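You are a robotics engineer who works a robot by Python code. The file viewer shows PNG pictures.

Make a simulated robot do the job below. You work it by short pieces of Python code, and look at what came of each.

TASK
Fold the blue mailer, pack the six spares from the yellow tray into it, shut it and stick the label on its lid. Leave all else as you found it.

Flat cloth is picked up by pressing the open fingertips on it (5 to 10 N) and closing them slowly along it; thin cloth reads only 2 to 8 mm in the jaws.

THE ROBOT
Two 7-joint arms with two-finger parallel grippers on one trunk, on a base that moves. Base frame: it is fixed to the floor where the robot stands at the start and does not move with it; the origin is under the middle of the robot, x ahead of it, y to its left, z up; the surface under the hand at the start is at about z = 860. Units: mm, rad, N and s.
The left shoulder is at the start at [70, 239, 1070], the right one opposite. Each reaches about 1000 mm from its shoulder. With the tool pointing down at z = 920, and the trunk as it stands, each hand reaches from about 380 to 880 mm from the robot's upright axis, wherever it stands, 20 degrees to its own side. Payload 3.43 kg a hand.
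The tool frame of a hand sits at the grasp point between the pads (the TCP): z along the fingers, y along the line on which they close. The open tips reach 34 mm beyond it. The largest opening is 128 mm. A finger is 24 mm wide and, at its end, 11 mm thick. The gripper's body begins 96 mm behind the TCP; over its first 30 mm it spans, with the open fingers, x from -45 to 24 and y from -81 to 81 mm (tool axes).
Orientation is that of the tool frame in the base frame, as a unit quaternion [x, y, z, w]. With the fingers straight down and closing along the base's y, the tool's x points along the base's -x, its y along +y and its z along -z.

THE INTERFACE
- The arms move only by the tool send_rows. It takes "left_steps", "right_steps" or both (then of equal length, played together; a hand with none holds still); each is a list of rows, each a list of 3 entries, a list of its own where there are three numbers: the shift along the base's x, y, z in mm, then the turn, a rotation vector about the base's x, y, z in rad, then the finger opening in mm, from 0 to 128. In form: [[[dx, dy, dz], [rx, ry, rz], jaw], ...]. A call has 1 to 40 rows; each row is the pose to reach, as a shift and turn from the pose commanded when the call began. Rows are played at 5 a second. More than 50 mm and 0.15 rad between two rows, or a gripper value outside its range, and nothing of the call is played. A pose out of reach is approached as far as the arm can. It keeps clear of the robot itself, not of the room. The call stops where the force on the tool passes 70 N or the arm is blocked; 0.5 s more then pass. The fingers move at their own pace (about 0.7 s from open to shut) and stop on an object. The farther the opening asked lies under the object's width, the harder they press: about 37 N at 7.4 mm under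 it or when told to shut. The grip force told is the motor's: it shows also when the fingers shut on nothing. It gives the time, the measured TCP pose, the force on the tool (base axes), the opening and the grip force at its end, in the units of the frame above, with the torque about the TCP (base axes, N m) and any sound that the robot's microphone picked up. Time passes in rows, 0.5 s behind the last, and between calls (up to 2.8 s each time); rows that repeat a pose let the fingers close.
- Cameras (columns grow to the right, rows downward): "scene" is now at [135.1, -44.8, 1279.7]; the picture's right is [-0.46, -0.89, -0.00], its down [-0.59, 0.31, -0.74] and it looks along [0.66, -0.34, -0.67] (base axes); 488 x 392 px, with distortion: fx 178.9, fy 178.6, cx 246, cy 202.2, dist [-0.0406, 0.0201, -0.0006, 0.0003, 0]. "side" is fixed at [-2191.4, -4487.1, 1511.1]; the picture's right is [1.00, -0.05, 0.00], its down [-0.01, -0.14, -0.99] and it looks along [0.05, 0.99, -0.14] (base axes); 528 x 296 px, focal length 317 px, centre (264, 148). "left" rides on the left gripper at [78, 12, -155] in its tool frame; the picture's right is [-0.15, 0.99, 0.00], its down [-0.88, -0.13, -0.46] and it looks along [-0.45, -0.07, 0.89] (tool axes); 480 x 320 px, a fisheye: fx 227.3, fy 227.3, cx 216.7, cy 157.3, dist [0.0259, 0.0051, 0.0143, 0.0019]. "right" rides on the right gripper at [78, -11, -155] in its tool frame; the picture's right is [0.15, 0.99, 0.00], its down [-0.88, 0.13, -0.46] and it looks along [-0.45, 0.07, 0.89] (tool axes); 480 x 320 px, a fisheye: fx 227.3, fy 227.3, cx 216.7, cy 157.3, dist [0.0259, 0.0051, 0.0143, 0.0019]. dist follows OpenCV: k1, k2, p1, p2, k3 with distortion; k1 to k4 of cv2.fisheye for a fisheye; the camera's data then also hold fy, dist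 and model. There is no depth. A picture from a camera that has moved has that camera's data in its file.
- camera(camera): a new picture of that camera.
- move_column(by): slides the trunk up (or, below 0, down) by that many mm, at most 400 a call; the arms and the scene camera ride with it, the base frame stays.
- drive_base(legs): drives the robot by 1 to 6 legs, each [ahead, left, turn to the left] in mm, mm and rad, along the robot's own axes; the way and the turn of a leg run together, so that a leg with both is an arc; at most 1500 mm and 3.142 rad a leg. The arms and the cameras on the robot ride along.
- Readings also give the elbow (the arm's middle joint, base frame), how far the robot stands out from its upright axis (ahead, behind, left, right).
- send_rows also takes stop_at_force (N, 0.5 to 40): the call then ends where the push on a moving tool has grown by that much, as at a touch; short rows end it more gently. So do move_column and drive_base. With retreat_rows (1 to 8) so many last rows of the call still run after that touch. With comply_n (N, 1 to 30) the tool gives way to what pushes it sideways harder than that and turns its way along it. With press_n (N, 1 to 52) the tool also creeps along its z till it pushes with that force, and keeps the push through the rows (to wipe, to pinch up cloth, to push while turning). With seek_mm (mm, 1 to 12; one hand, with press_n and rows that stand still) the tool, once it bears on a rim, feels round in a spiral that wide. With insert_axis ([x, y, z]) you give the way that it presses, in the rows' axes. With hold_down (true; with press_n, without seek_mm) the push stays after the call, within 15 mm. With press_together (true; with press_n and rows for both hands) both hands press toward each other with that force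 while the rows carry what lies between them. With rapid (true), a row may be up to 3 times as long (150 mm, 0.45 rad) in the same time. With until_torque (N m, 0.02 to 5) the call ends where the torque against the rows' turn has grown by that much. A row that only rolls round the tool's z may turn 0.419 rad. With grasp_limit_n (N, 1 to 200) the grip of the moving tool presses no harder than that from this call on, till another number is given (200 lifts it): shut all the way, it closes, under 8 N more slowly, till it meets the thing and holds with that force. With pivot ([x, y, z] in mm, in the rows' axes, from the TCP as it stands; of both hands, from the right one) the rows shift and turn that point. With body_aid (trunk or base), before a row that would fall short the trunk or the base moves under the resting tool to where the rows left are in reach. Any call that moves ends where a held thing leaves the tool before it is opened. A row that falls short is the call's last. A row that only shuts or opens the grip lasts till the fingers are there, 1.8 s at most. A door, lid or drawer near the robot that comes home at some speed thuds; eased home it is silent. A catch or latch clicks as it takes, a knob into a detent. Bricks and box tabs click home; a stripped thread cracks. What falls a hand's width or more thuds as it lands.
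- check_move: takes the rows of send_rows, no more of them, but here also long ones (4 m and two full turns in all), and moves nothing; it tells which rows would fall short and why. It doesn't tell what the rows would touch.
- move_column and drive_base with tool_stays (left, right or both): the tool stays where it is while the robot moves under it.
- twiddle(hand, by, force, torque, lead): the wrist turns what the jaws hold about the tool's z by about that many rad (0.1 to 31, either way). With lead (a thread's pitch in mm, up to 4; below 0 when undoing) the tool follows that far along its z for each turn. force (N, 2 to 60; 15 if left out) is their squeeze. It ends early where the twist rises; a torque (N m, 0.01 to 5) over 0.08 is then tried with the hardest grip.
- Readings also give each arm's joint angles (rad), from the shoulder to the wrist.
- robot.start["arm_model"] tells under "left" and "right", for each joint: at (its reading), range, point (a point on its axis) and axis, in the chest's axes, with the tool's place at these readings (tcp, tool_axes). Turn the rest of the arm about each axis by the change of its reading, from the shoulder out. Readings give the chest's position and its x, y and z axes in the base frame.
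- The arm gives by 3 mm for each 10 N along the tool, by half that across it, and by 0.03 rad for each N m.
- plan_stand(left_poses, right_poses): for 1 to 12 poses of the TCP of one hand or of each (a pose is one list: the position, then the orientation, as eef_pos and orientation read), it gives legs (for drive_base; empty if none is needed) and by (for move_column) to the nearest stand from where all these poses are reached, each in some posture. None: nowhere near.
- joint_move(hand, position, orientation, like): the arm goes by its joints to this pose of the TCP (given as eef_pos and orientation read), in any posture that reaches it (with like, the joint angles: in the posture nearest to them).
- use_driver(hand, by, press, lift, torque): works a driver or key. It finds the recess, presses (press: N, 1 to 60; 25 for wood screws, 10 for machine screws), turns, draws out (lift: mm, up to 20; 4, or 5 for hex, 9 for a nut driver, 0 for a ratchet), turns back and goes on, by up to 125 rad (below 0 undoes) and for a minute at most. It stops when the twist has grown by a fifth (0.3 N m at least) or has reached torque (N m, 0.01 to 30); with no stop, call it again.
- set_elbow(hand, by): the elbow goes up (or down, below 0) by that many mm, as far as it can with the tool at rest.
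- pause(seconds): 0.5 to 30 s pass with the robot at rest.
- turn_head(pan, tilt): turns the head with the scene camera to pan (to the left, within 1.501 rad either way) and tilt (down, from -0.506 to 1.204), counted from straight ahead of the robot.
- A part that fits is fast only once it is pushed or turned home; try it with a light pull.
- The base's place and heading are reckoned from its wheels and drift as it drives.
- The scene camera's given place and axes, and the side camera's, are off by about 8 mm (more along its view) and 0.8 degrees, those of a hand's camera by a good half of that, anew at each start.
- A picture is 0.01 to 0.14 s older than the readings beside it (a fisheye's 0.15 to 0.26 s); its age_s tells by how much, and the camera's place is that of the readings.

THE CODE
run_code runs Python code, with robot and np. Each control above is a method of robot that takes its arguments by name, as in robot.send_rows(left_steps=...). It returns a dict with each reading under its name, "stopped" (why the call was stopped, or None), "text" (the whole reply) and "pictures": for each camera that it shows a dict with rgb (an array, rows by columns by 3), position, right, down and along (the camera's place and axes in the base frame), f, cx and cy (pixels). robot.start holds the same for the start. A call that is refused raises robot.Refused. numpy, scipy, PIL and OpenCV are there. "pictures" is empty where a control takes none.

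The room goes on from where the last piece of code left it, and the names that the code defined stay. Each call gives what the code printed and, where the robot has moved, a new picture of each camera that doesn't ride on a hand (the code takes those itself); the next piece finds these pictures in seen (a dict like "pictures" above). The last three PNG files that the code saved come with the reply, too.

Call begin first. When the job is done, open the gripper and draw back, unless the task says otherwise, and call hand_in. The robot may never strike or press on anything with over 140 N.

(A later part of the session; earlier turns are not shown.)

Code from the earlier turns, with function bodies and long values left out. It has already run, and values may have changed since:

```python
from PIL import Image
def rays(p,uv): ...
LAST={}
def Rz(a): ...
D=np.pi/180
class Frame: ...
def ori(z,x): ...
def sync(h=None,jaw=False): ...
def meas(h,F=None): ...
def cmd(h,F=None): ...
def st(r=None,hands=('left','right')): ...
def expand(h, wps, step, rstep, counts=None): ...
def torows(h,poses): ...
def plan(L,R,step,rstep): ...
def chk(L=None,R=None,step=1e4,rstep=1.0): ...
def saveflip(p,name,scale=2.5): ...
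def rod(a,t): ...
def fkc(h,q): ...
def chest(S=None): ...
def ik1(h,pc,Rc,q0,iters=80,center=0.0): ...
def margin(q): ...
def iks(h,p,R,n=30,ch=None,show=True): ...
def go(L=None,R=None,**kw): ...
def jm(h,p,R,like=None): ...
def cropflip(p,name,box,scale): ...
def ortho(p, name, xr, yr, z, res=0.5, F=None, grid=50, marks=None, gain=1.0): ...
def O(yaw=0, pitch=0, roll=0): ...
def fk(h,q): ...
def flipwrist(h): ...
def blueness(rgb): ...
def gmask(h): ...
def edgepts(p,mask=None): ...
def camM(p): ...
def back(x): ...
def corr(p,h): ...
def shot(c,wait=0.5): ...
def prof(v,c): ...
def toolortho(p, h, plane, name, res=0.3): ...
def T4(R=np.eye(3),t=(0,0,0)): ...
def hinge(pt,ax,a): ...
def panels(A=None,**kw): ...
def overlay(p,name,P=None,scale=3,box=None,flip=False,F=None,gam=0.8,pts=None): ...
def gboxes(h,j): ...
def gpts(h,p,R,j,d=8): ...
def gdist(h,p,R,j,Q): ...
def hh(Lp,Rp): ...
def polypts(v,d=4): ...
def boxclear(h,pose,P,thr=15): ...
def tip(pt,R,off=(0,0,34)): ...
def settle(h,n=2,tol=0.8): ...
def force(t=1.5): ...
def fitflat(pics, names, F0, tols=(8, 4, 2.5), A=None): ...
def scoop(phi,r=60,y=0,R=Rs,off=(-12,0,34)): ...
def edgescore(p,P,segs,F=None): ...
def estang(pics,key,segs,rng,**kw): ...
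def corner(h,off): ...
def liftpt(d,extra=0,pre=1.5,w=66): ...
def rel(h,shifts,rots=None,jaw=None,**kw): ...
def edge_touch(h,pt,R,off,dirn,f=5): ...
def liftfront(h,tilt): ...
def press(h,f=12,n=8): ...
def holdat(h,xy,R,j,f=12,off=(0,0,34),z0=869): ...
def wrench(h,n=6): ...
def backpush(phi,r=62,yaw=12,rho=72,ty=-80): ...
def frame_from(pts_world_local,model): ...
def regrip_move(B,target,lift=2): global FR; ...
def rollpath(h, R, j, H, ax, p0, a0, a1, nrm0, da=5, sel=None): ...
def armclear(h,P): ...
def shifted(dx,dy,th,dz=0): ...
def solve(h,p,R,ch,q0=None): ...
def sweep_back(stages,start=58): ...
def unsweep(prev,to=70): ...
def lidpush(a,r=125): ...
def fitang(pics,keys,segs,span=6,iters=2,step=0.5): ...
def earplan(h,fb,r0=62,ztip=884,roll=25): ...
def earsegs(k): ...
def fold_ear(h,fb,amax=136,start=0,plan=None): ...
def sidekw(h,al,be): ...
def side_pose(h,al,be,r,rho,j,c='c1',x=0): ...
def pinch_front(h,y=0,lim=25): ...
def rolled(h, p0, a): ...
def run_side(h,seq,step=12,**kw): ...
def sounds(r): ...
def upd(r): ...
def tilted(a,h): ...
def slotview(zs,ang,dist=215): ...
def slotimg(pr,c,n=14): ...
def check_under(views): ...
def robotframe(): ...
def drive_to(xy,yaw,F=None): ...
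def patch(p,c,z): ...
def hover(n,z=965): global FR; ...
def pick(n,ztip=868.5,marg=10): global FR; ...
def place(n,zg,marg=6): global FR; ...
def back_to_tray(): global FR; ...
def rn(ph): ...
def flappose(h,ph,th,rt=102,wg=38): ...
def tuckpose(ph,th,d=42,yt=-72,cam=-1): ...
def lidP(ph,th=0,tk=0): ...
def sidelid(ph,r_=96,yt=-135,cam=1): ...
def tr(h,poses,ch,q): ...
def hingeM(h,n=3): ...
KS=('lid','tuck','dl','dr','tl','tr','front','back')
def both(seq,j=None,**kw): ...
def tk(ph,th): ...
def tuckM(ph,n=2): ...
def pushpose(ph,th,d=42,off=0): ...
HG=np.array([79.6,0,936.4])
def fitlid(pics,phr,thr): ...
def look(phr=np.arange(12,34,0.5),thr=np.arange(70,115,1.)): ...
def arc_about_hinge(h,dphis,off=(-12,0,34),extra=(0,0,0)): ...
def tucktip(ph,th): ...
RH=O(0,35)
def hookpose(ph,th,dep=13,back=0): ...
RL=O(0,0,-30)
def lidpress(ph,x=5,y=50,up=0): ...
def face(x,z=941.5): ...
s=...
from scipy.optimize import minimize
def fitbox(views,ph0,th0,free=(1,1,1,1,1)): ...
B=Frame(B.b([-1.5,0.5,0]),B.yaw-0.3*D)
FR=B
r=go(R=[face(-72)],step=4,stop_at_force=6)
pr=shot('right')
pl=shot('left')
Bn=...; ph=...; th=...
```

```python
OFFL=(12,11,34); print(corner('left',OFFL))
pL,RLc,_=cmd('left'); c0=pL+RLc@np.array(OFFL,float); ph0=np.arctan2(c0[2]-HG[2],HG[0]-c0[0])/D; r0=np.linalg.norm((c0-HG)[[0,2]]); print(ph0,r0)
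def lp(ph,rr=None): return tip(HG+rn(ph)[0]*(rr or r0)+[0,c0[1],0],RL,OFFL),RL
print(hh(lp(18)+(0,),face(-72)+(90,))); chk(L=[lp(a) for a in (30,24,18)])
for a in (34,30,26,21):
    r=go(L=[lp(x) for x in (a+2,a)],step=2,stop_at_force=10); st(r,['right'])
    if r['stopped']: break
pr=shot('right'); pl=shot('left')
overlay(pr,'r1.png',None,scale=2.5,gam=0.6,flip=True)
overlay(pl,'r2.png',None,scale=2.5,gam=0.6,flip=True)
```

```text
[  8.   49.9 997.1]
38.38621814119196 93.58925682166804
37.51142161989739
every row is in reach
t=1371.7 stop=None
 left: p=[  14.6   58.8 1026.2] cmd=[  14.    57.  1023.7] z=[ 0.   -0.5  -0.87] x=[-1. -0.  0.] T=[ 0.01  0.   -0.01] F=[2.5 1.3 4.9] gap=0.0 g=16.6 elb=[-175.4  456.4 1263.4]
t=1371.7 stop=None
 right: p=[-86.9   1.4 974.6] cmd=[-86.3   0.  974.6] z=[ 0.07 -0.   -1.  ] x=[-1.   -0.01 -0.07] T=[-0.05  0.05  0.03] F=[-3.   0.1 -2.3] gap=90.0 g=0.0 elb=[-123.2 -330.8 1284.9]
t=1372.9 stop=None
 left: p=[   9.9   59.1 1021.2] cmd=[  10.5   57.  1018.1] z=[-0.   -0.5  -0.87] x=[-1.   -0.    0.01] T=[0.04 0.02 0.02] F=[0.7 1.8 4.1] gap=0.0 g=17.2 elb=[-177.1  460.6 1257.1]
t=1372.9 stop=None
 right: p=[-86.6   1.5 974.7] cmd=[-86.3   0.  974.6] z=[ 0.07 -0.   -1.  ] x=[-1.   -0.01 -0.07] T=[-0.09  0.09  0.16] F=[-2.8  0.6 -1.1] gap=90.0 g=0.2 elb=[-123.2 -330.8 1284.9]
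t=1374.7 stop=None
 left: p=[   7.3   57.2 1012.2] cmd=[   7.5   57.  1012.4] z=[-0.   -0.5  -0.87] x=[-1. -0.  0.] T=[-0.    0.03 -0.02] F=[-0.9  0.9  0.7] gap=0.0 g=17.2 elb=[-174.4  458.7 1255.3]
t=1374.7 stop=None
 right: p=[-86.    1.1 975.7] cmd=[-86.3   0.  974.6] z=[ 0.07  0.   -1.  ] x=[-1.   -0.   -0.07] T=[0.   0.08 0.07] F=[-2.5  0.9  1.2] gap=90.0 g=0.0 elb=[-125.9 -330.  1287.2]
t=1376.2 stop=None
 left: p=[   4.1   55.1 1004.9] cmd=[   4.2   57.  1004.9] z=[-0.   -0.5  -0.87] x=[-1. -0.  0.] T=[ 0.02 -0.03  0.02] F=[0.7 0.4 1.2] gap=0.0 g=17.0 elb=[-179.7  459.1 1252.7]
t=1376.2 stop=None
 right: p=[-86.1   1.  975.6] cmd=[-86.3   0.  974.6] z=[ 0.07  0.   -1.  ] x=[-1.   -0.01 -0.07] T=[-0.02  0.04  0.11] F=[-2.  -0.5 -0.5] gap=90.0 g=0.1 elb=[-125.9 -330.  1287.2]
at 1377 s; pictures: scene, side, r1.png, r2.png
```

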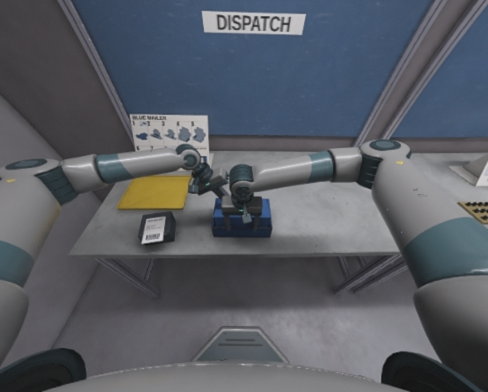

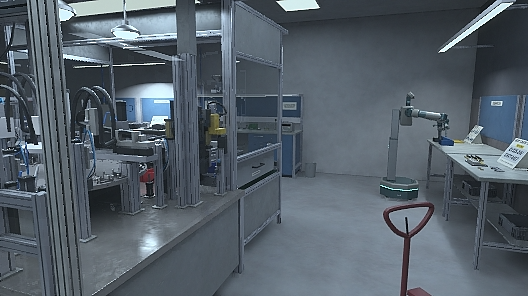

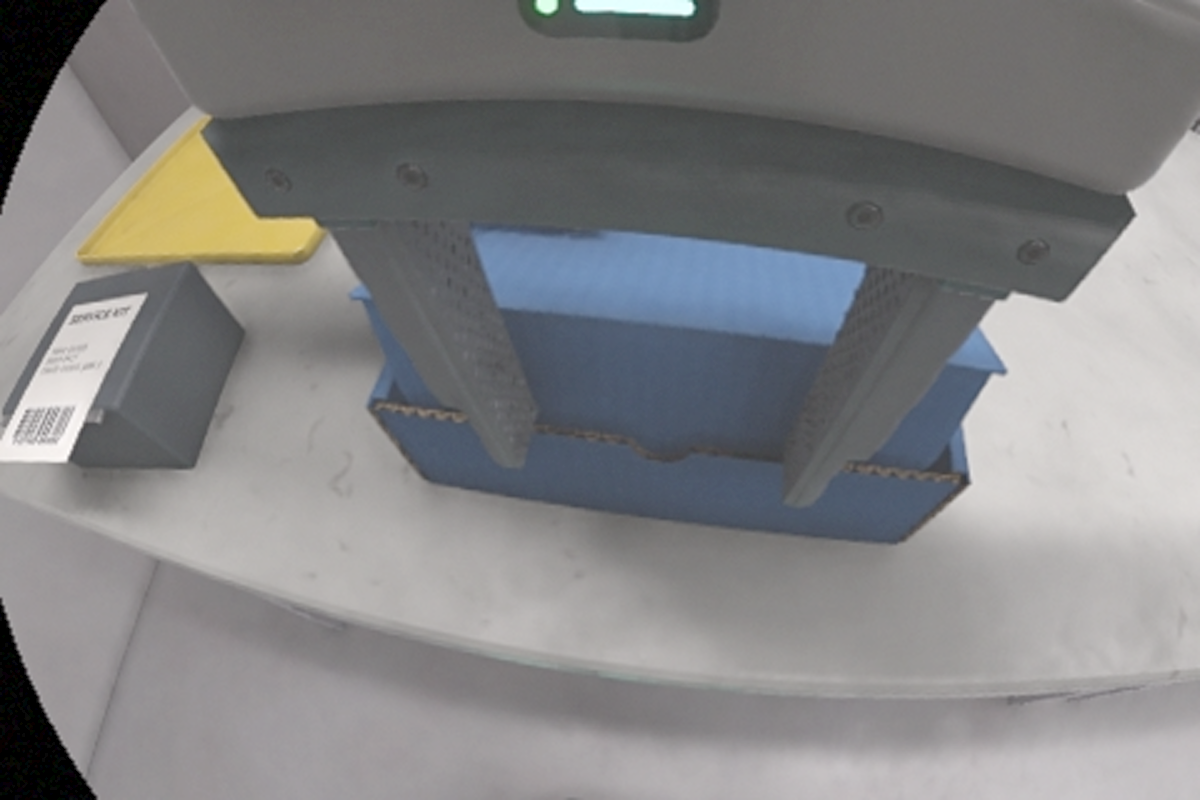

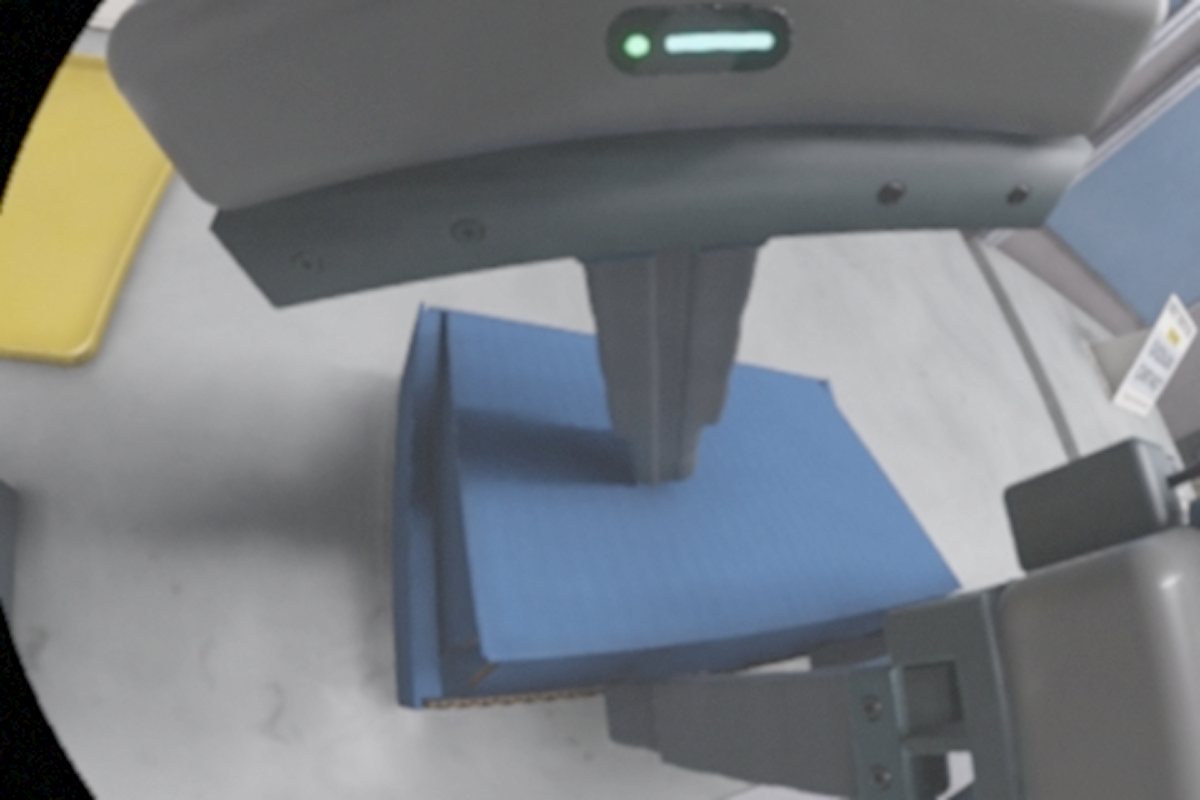

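```python
go(R=[face(-85,944),face(-115,950)],step=5,quiet=True)
go(R=[([-150,-40,985],O(0,30),128)],step=20,quiet=True); sync('right')
for a in (16,11,6,3):
    r=go(L=[lp(x) for x in (a+2,a)],step=2,stop_at_force=12)
    if r['stopped']: break
print(corner('left',OFFL),force(1))
pr=shot('right'); pl=shot('left')
overlay(pr,'r1.png',None,scale=2.5,gam=0.6,flip=True)
overlay(pl,'r2.png',None,scale=2.5,gam=0.6,flip=True)
```

```text
t=1382.1 stop=None
 left: p=[  1.   56.2 998.8] cmd=[  1.6  57.  997.1] z=[-0.01 -0.5  -0.87] x=[-1.   -0.    0.01] T=[-0.02  0.08  0.01] F=[-1.  -0.5  3. ] gap=0.0 g=16.9 elb=[-179.   459.5 1247.3]
t=1383.6 stop=None
 left: p=[  0.4  54.8 988.8] cmd=[ -0.3  57.  989.2] z=[-0.   -0.5  -0.87] x=[-1.   -0.    0.01] T=[ 0.04  0.09 -0.06] F=[-2.4  0.4  3.2] gap=0.0 g=16.7 elb=[-180.4  457.3 1244.2]
t=1384.9 stop=None
 left: p=[ -1.8  56.6 982.6] cmd=[ -1.5  57.  981.1] z=[-0.   -0.5  -0.86] x=[-1. -0.  0.] T=[-0.07  0.03  0.01] F=[ 0.8 -0.7  2.5] gap=0.0 g=17.0 elb=[-179.5  456.9 1236. ]
t=1386.1 stop=None
 left: p=[ -2.6  56.2 976.2] cmd=[ -1.9  57.  976.2] z=[-0.   -0.5  -0.87] x=[-1.   -0.    0.01] T=[-0.   -0.02  0.01] F=[ 1.6 -0.6  1.9] gap=0.0 g=17.0 elb=[-182.4  458.9 1239.5]
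[-14.8  48.7 941.3] {'left': array([1.8, 0. , 2.7]), 'right': array([-0. ,  0.1,  0.2])}
at 1388 s; pictures: scene, side, r1.png, r2.png
```

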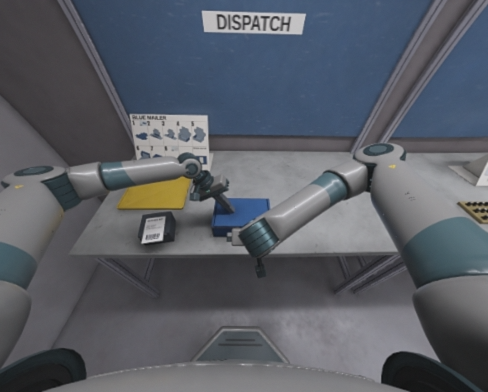

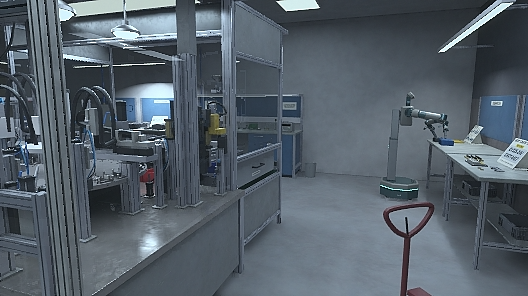

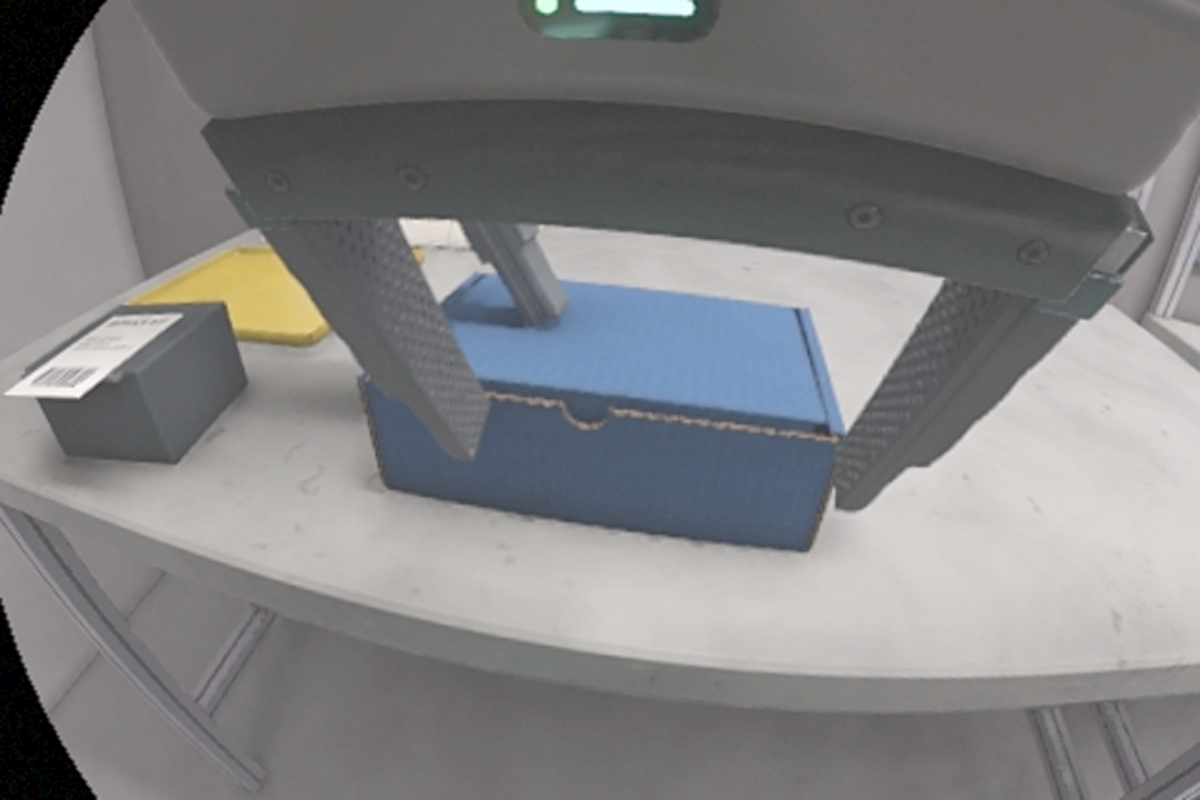

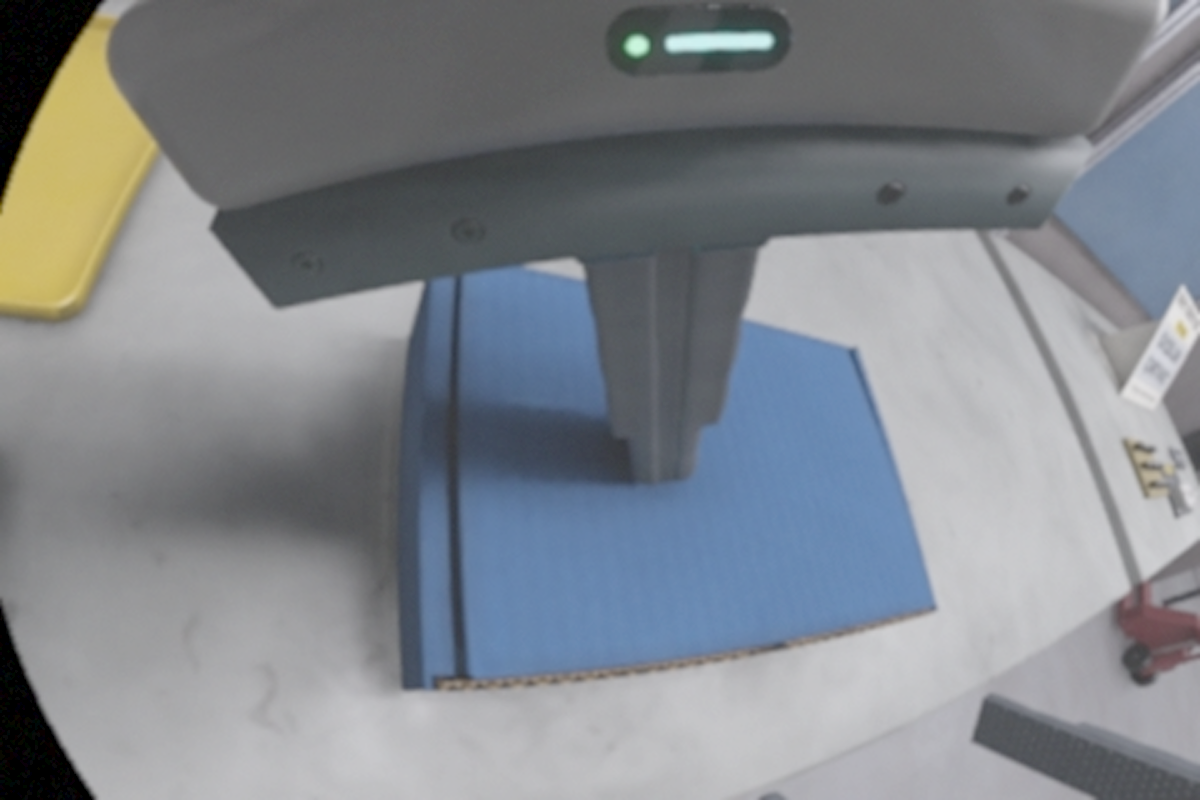

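```python
p=cmd('left')[0]
r=go(L=[(p+[0,0,-10],RL)],step=0.5,stop_at_force=5); print(corner('left',OFFL),force(1)); print([l for l in r['text'].split('\n') if 'ound' in l or 'click' in l])
pa=shot('right')
p=cmd('left')[0]
go(L=[(p+[0,0,8],RL),(p+[0,10,60],RL)],step=4,quiet=True); sync('left'); force(3)
pr=shot('right'); pl=shot('left')
a=overlay(pa,None,None,scale=4,gam=0.6,flip=True,box=(120,80,360,230)); b=overlay(pr,None,None,scale=4,gam=0.6,flip=True,box=(120,80,360,230))
Image.fromarray(np.vstack([a,b])).save('r1.png')
overlay(pl,'r2.png',None,scale=2.5,gam=0.6,flip=True)
```

```text
t=1392.6 stop=stopped in row 20 (left hand): the force on the tool changed by as much as was asked; the commanded pose now lies on the row's line, as far along as the tool got
 left: p=[ -2.9  56.4 970.7] cmd=[ -2.9  56.4 970.7] z=[-0.01 -0.51 -0.86] x=[-1.  0.  0.] T=[-0.06 -0.07 -0.01] F=[ 1.3 -0.8  2.3] gap=0.0 g=16.7 elb=[-179.8  458.6 1231.9]
[-15.1  48.8 935.9] {'left': array([ 0.5, -0.8,  2.2]), 'right': array([-0.2, -0.4, -0.2])}
[]
at 1402 s; pictures: scene, side, r1.png, r2.png
```

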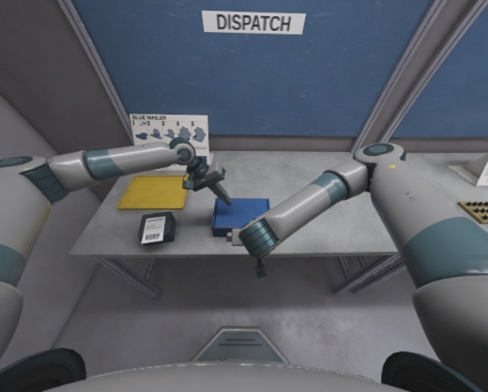

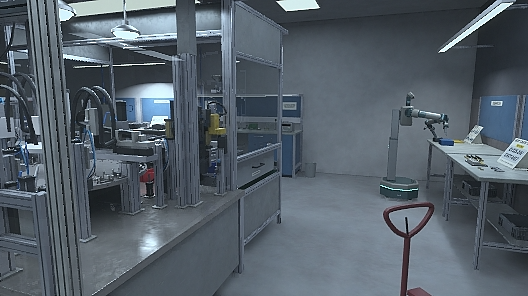

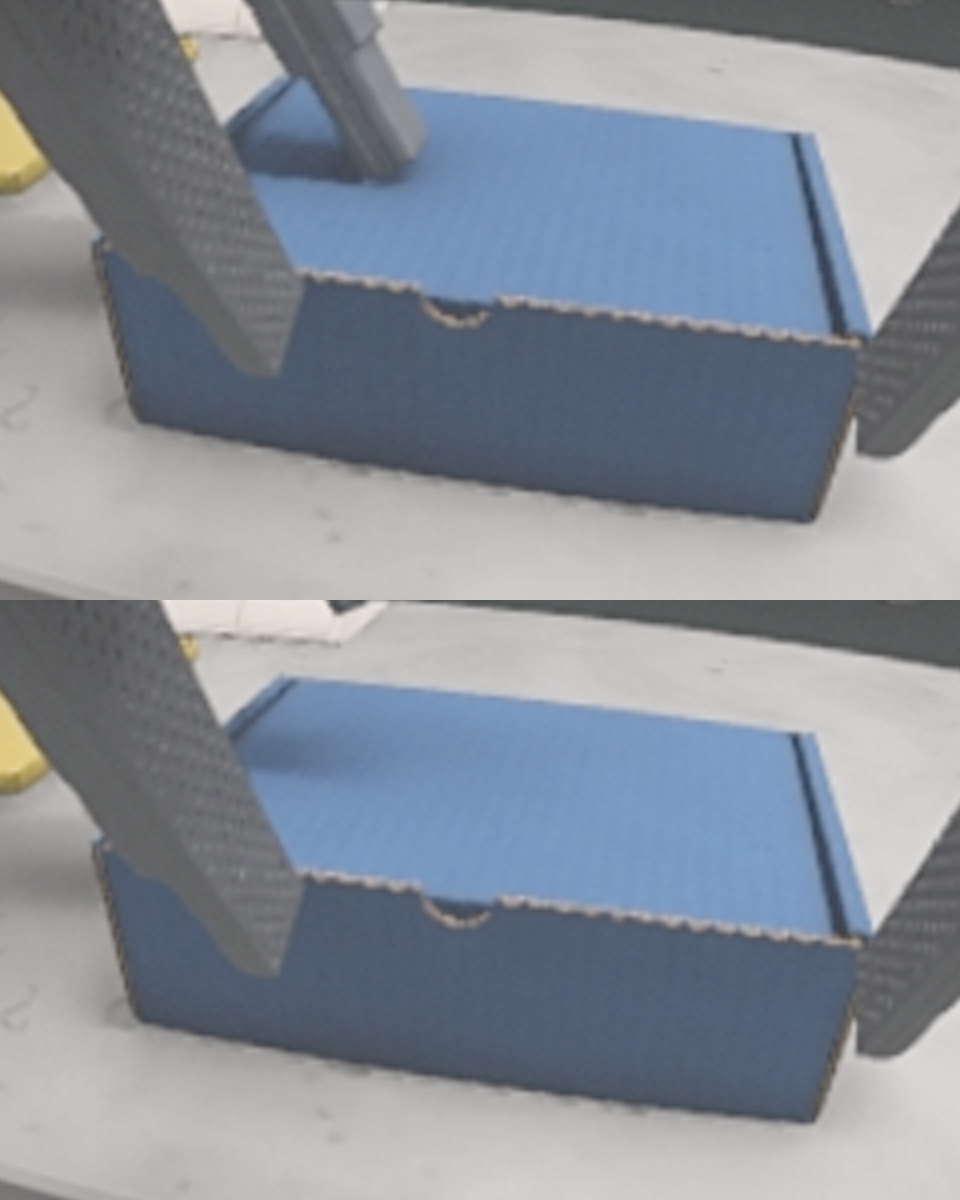

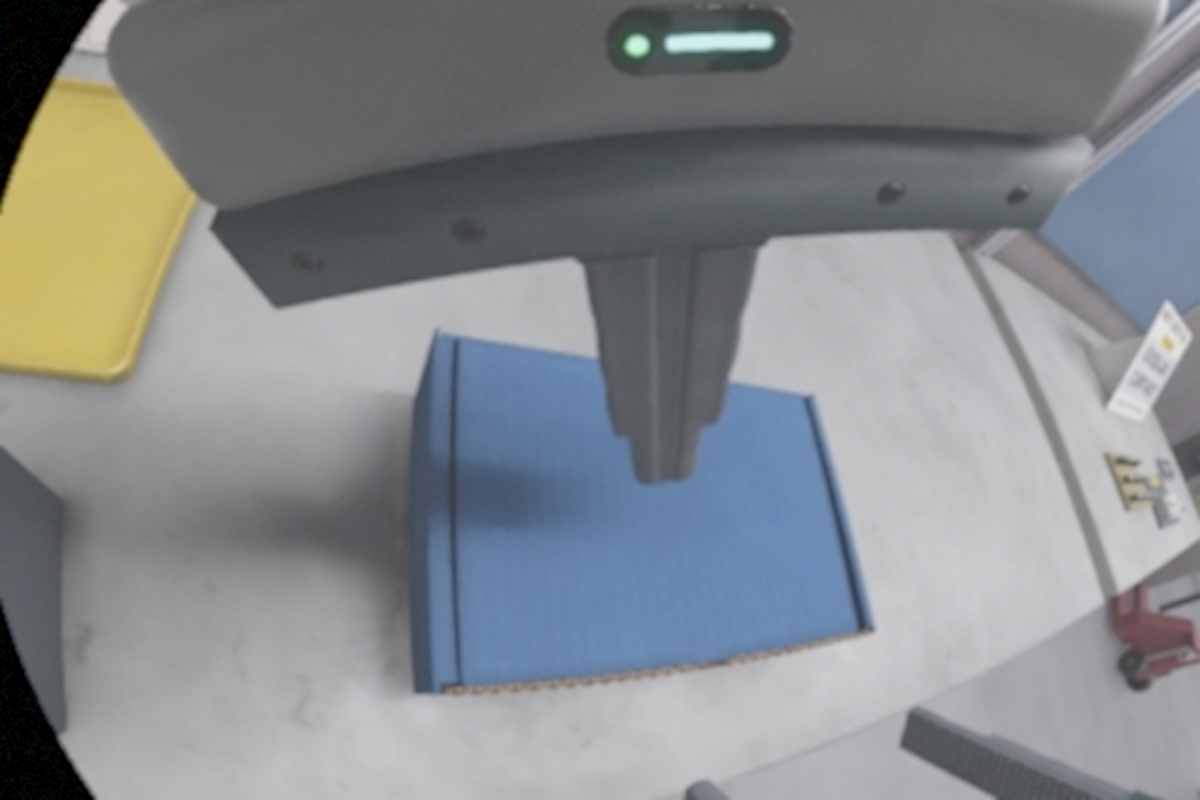

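```python
go(R=[([-120,-220,1080],O(0,10),128)],L=[([20,120,1080],O(0),128)],quiet=True); sync()
way=[([150,250,1060],O(0,20),128),([270,285,990],O(0,35),128)]
chk(L=way); r=go(L=way); sync('left')
ps=[shot('left') for i in range(4)]
pl=dict(ps[0]); pl['rgb']=np.mean([p['rgb'] for p in ps],0)
overlay(pl,'r1.png',None,scale=2.5,gam=1,flip=True)
overlay(pl,'r2.png',None,scale=7,gam=1,flip=True,box=(150,100,330,220)); PSH=pl
```

```text
every row is in reach
t=1406.9 stop=None
 left: p=[269.3 286.2 991.5] cmd=[270. 285. 990.] z=[ 0.57 -0.01 -0.82] x=[-0.82  0.01 -0.57] T=[-0.01  0.01 -0.03] F=[-0.4  0.8 -0.4] gap=127.4 g=0.0 elb=[-162.3  433.8 1274.5]
at 1409 s; pictures: scene, side, r1.png, r2.png
```

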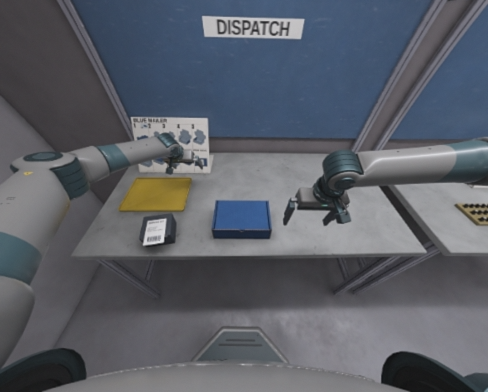

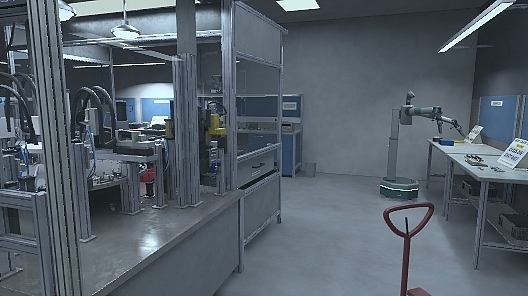

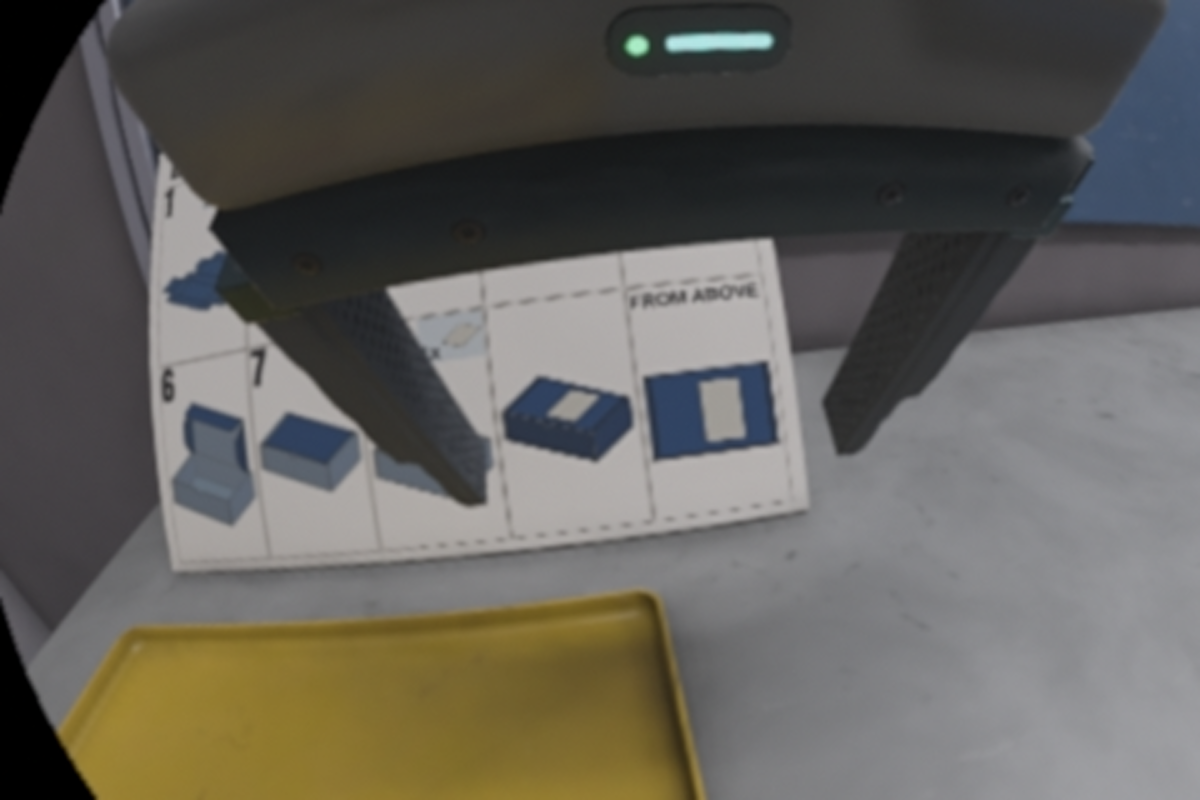

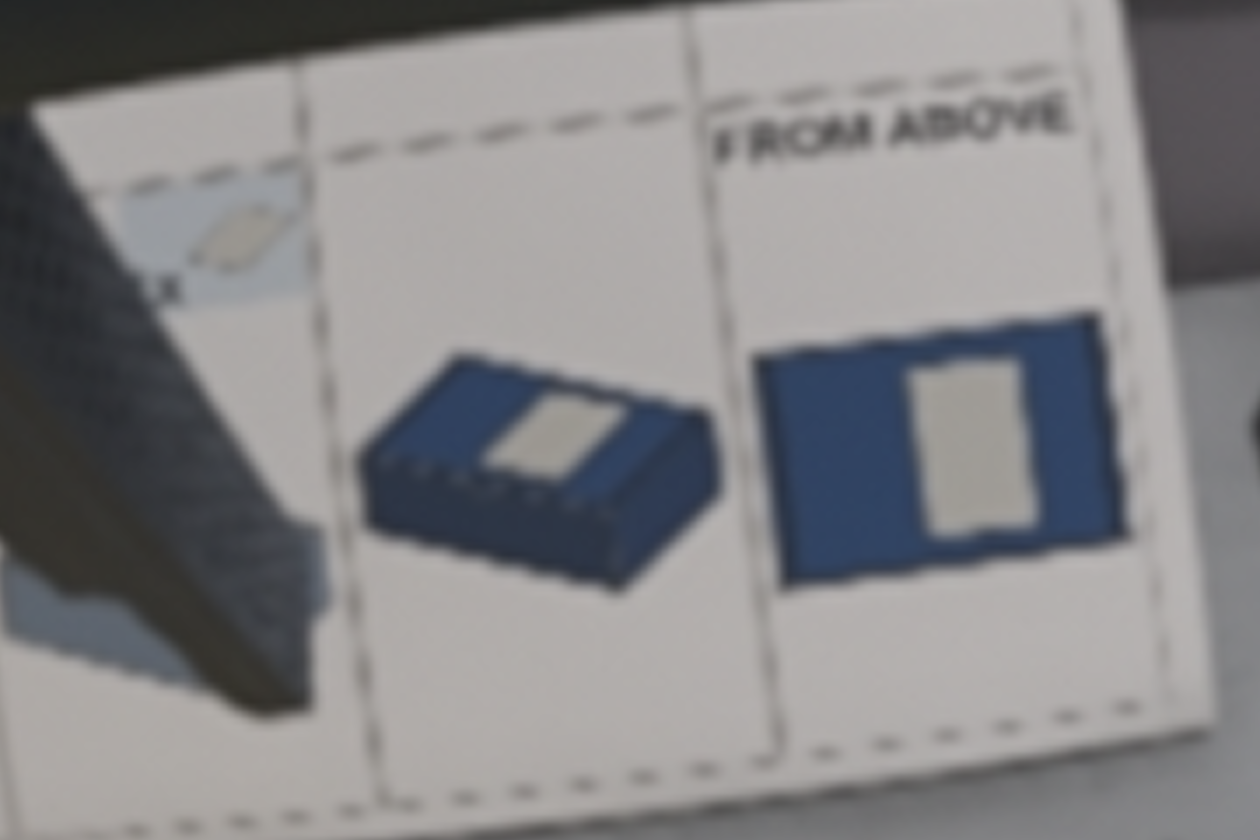

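```python
go(L=[([150,280,1060],O(0,20),128),([-40,345,1030],O(10),128)],quiet=True); sync('left'); L1=shot('left')
go(L=[([-110,330,1030],O(10,30),128)],quiet=True); sync('left'); L2=shot('left')
go(L=[([-100,400,1030],O(-50,0,-10),128)],quiet=True); sync('left'); L3=shot('left')
for i,p in enumerate((L1,L2,L3)): overlay(p,'r%d.png'%(i+1),None,scale=2.5,gam=1)
st()
```

```text
t=1416.5 stop=None
 left: p=[-100.2  397.3 1030.7] cmd=[-100.3  397.5 1030.8] z=[-0.   -0.18 -0.98] x=[-0.64  0.76 -0.14] T=[-0.01 -0.01  0.  ] F=[-0.4 -0.4 -0.7] gap=127.4 g=0.1 elb=[-369.5  637.7 1334.6]
 right: p=[-119.8 -217.7 1078.5] cmd=[-119.1 -219.3 1079.9] z=[ 0.17 -0.   -0.98] x=[-0.98  0.   -0.17] T=[ 0.01 -0.01 -0.02] F=[ 0.5  0.9 -0.7] gap=127.9 g=0.1 elb=[-234.2 -543.1 1385.9]
at 1417 s; pictures: scene, side, r1.png, r2.png, r3.png
```

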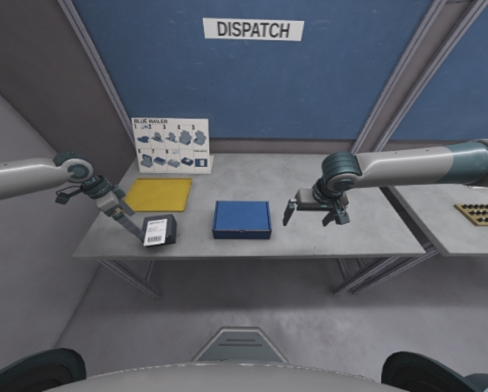

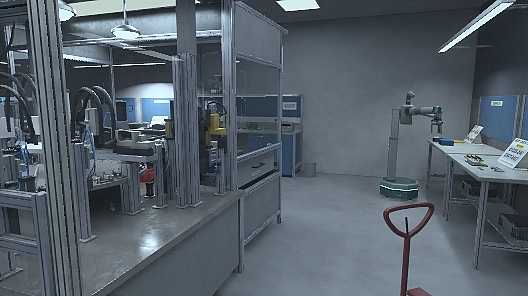

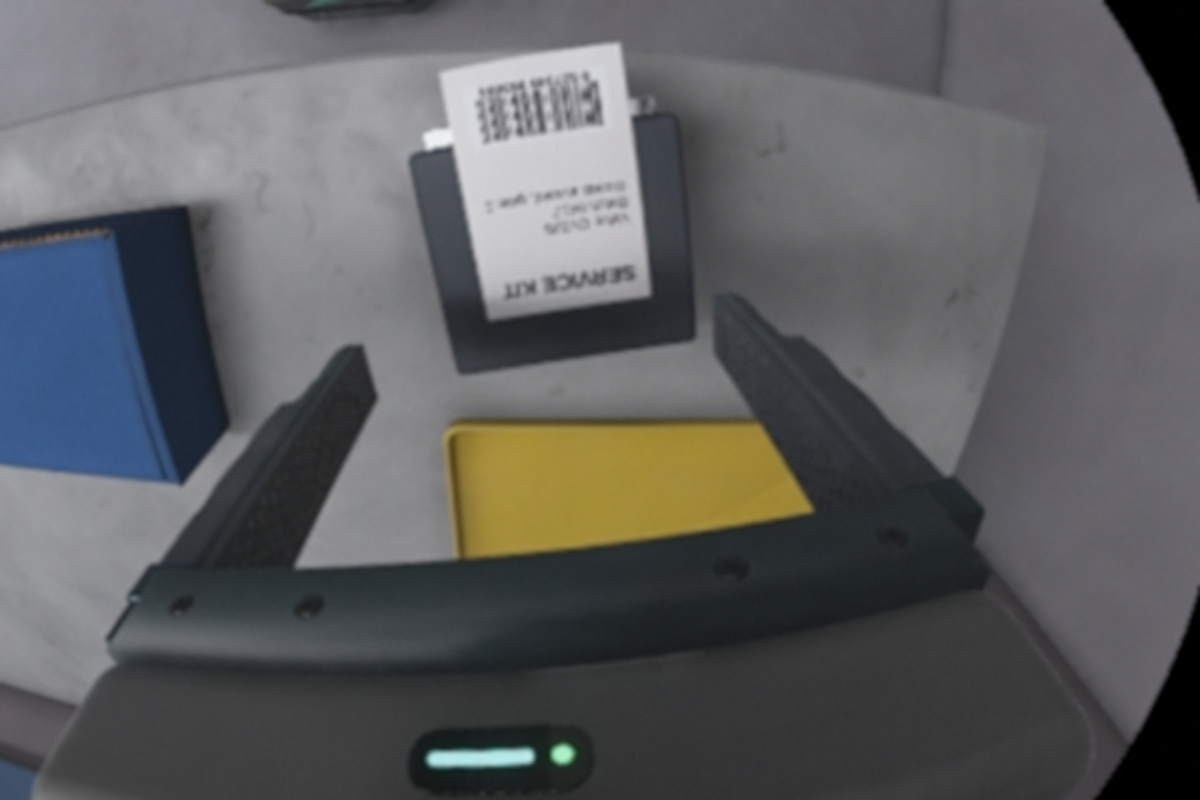

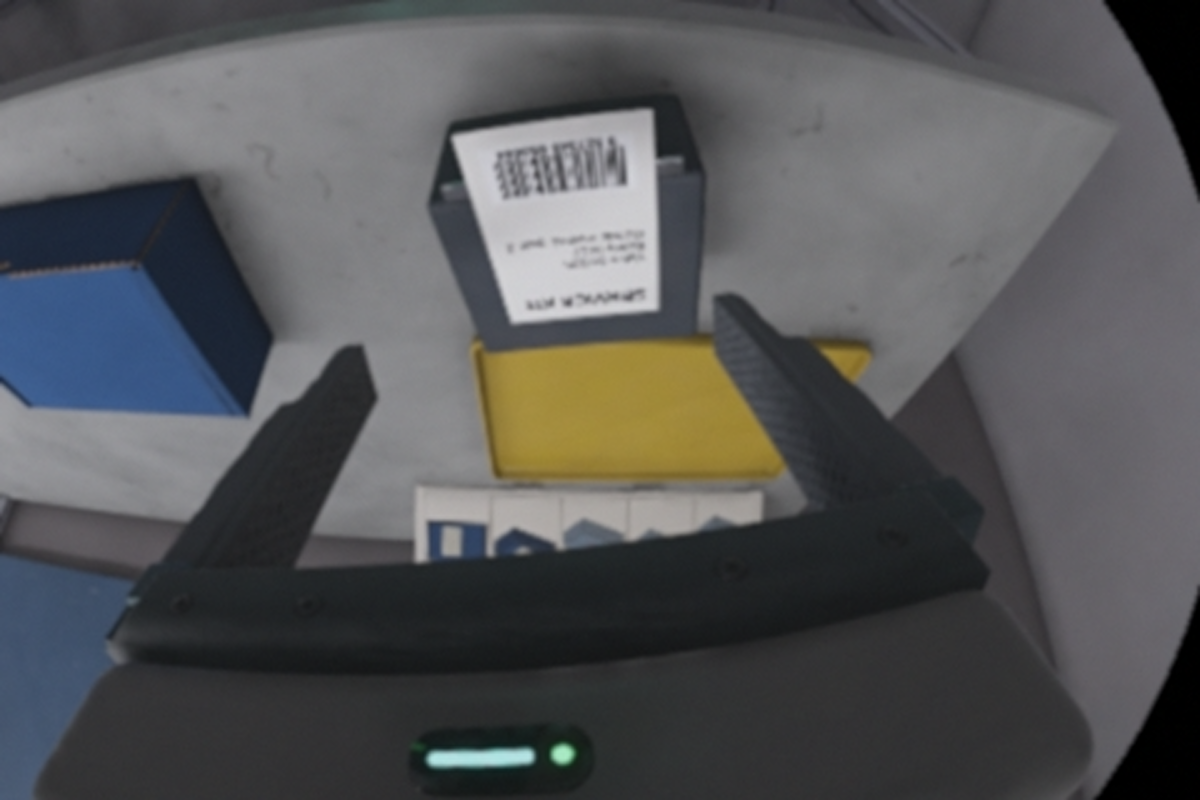

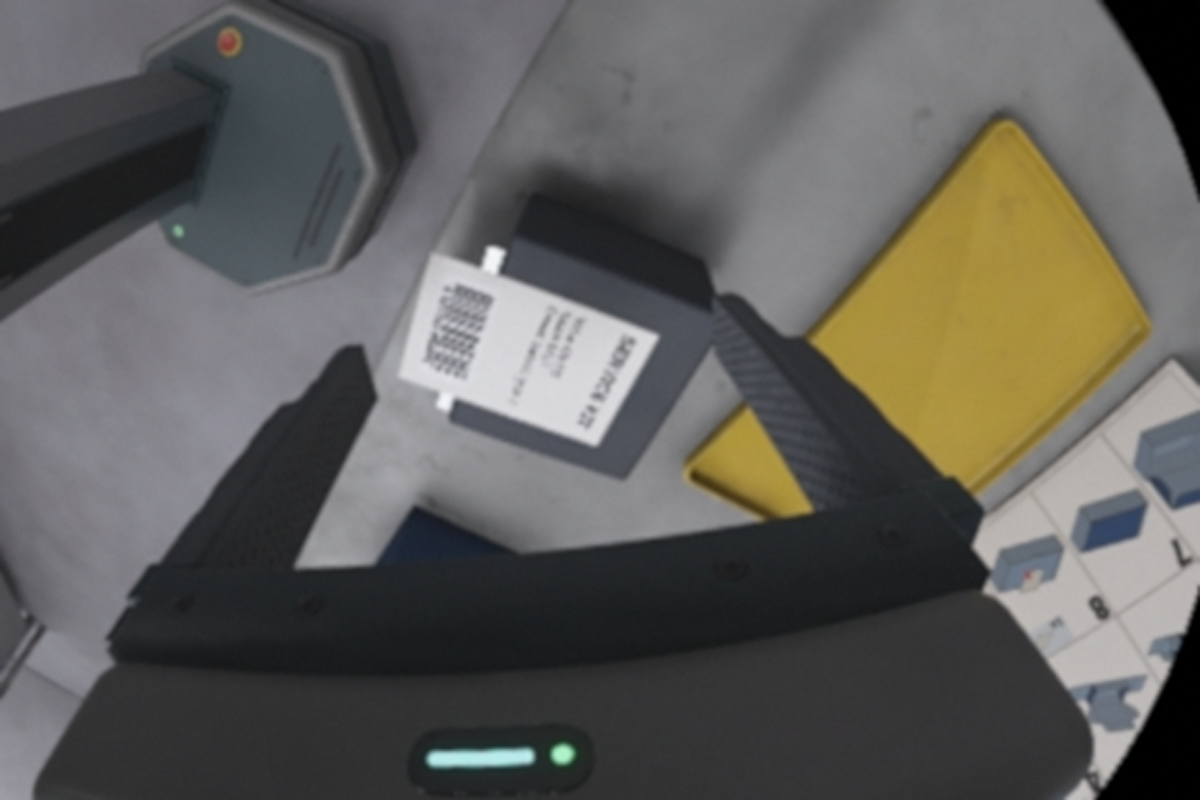

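```python
def tri(obs,s=2.5):
    A=np.zeros((3,3)); b=np.zeros(3); Ls=[]
    for p,uv in obs:
        d=rays(p,(np.atleast_2d(np.array(uv,float))+0.5)/s-0.5)[0]; d=d/np.linalg.norm(d); o=np.array(p['position']); M=np.eye(3)-np.outer(d,d); A+=M; b+=M@o; Ls.append((M,o))
    x=np.linalg.solve(A,b); return FR.l(x),[round(float(np.linalg.norm(M@(x-o))),1) for M,o in Ls]
C={'fr':[(440,72),(451,135),(399,376)],'fl':[(620,42),(653,108),(432,252)],'bl':[(652,296),(660,311),(660,334)],'br':[(488,320),(512,324),(597,446)],
   'barR':[(423,133),(441,186),(436,405)],'barL':[(654,96),(683,156),(489,246)],'topBR':[(460,374),(488,351),(625,479)],'topFR':[(409,158),(429,205),(448,419)],'topFL':[(679,114),(705,174),(503,273)]}
LC={}
for k,v in C.items():
    LC[k],e=tri(list(zip((L1,L2,L3),v))); print(k,LC[k],e)
fm=(LC['fr']+LC['fl'])/2; bm=(LC['br']+LC['bl'])/2; u=bm-fm
print('front mid',fm,'len',np.linalg.norm(u),'w',np.linalg.norm(LC['fr']-LC['fl']),np.linalg.norm(LC['br']-LC['bl']),'yaw',np.arctan2(u[1],u[0])/D,'overhang',((LC['barR']+LC['barL'])/2-fm)@u/np.linalg.norm(u))
print(FR.l(robotframe().o),FR.l(chest()[0]),LAST['left_joint angles'])
```

```text
fr [-139.9  297.4  932.9] [1.0, 0.8, 0.9]
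fl [-154.8  372.4  933.7] [0.8, 0.9, 1.3]
bl [-42.2 395.2 934.3] [0.5, 0.4, 0.3]
br [-27.3 319.2 933.9] [0.7, 0.4, 0.7]
barR [-113.9  290.2  931.3] [0.5, 0.5, 0.6]
barL [-133.   388.4  931.6] [0.9, 1.0, 1.2]
topBR [  3.1 304.5 929.4] [0.6, 0.5, 0.8]
topFR [-103.2  283.7  930.1] [0.6, 0.2, 0.4]
topFL [-127.1  393.3  946.7] [4.1, 8.0, 8.4]
front mid [-147.4  334.9  933.3] len 114.80211770315533 w 76.50066108512904 77.46315710703858 yaw 11.19455882149827 overhang 24.307494155656318
[-605.8    0.1    0. ] [-605.     2.  1356.9] [1.478, 1.246, -1.716, 1.96, 1.593, -1.25, -0.178]
at 1417 s; pictures: none, as the robot has not moved
```

```python
LF=fm.copy(); LYAW=11.2
def labR(yaw,pitch,cam):
    z=Rz(yaw*D)@np.array([np.cos(pitch*D),0,-np.sin(pitch*D)]); return ori(z,cam*Rz(yaw*D)@np.array([0,1.,0]))
def labpose(front,yaw,pitch,cam,ov=15):
    R=labR(yaw,pitch,cam); return tip(np.array(front,float)+R[:,2]*ov,R),R
for dx,dz in ((0,0),(0,-100),(-120,0),(-120,-100)):
  ch=shifted(dx,0,0,dz); print('dx',dx,'dz',dz)
  for cam in (1,-1):
    ps=[labpose(LF,LYAW,0,cam,-25),labpose(LF,LYAW,0,cam),labpose(LF+[-30,-6,50],LYAW,0,cam),labpose([-100,150,1000],5,10,cam),labpose([-55,-22,960],0,15,cam),labpose([-100,-22,970],0,15,cam)]
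    for q in iks('left',*ps[1],ch=ch,show=False,n=20)[:3]:
        s,q2,pts=tr('left',ps,ch,q); print('  cam',cam,np.round(q,1),s,np.round(solve('left',*ps[1],ch,q)[2][3]))
```

```text
dx 0 dz 0
  cam 1 [-0.4  0.6 -0.5  2.1 -1.4 -0.9  0.2] 0.39(3) 0.42(3) 0.24(3) 0.21(3) 0.42(1) 0.43(1) [-653.  488. 1023.]
  cam 1 [-0.   0.9 -1.1  2.1 -1.3 -1.4  0.3] 0.39(3) 0.42(3) 0.24(3) 0.21(3) 0.55(3) 0.46(3) [-531.  564. 1071.]
  cam 1 [-0.5 -0.1  0.2  2.1  0.3  0.  -1.8] 0.33(1) 0.33(1) 0.24(3) 0.02(1) 0.02(1) 0.02(1) [-727.  220.  972.]
  cam -1 [-0.1  0.9 -1.   2.1  1.8  1.3  0.3] 0.39(3) 0.42(3) 0.24(3) 0.21(3) 0.55(3) 0.46(3) [-540.  561. 1068.]
  cam -1 [-0.5 -0.1  0.2  2.1 -2.3 -0.  -2.4] 0.39(1) 0.35(1) 0.24(1) 0.02(1)! 0.02(1)! 0.02(1)! [-728.  226.  972.]
  cam -1 [-0.5 -0.1  0.2  2.1  0.1  0.   1.6] 0.31(1) 0.33(1) 0.24(3) 0.02(1) 0.02(1) 0.02(1) [-727.  219.  972.]
dx 0 dz -100
  cam 1 [-0.5  0.7 -0.4  2.4 -1.1 -0.9 -0.1] 0.09(3) 0.13(3) 0.02(3)! 0.02(3)! 0.34(3) 0.25(3) [-661.  497.  933.]
  cam 1 [-0.5 -0.1  0.2  2.4  0.  -0.3 -1.5] 0.09(3) 0.13(3) 0.02(3)! 0.02(3)! 0.02(1) 0.02(1) [-724.  222.  870.]
  cam 1 [ 0.   1.  -1.1  2.4 -1.2 -1.4  0.1] 0.09(3) 0.13(3) 0.02(3)! 0.02(3)! 0.34(3) 0.25(3) [-518.  593. 1008.]
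  cam -1 [-0.5 -0.1  0.2  2.4  0.1 -0.3  1.6] 0.09(3) 0.13(3) 0.02(3)! 0.02(3)! 0.02(1) 0.02(1) [-723.  218.  870.]
  cam -1 [-0.5 -0.2  0.3  2.4  0.4 -0.3  1.1] 0.09(3) 0.13(3) 0.02(3)! 0.02(3)! 0.02(1) 0.02(1) [-712.  177.  870.]
  cam -1 [-0.5  0.5 -0.2  2.4  2.1  0.7 -0.2] 0.09(3) 0.13(3) 0.02(3)! 0.02(3)! 0.32(1) 0.25(3) [-696.  443.  911.]
dx -120 dz 0
  cam 1 [-0.2  0.6 -0.5  1.9 -1.2 -0.8  0.1] 0.53(3) 0.60(3) 0.40(3) 0.44(3) 0.42(1) 0.43(1) [-686.  455.  984.]
  cam 1 [ 0.3  0.9 -1.2  1.9 -1.1 -1.3  0.4] 0.53(3) 0.60(3) 0.40(3) 0.44(3) 0.60(1) 0.59(5) [-561.  548. 1070.]
  cam 1 [-0.3  0.   0.1  1.9  2.3  0.1  2.4] 0.38(1) 0.42(1) 0.40(3) 0.41(4) 0.20(1) 0.20(1) [-734.  256.  935.]
  cam -1 [ 0.2  0.8 -1.1  1.9  2.   1.2  0.3] 0.53(3) 0.60(3) 0.40(3) 0.44(3) 0.41(4) 0.45(4) [-584.  540. 1055.]
  cam -1 [-0.3  0.3 -0.1  1.9  1.9  0.4 -0.1] 0.53(3) 0.60(3) 0.40(3) 0.44(3) 0.32(1) 0.33(1) [-729.  351.  947.]
  cam -1 [-0.2 -0.1  0.2  1.9 -0.1 -0.1  1.7] 0.32(1) 0.34(1) 0.34(1) 0.08(1) 0.02(1) 0.02(1) [-730.  223.  934.]
dx -120 dz -100
  cam 1 [-0.2 -0.   0.1  2.2 -0.1 -0.4 -1.4] 0.25(3) 0.33(3) 0.14(3) 0.12(1) 0.02(1) 0.02(1) [-717.  243.  832.]
  cam 1 [ 0.   0.8 -0.7  2.2 -0.9 -1.1 -0. ] 0.25(3) 0.33(3) 0.14(3) 0.24(3) 0.50(1) 0.48(3) [-617.  542.  951.]
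  cam 1 [ 0.4  1.  -1.2  2.2 -0.9 -1.4  0.2] 0.25(3) 0.33(3) 0.14(3) 0.24(3) 0.50(5) 0.39(5) [-547.  579. 1011.]
  cam -1 [-0.2 -0.   0.1  2.2 -0.1 -0.4  1.7] 0.25(3) 0.33(3) 0.14(3) 0.12(1) 0.02(1) 0.02(1) [-717.  241.  832.]
  cam -1 [-0.2  0.6 -0.4  2.2  2.2  0.8 -0.3] 0.25(3) 0.32(3) 0.14(3) 0.24(3) 0.39(4) 0.40(1) [-681.  464.  889.]
  cam -1 [ 0.3  1.  -1.1  2.2  2.2  1.3  0.1] 0.25(3) 0.32(3) 0.14(3) 0.24(3) 0.25(4) 0.30(4) [-558.  575. 1002.]
at 1417 s; pictures: none, as the robot has not moved
```

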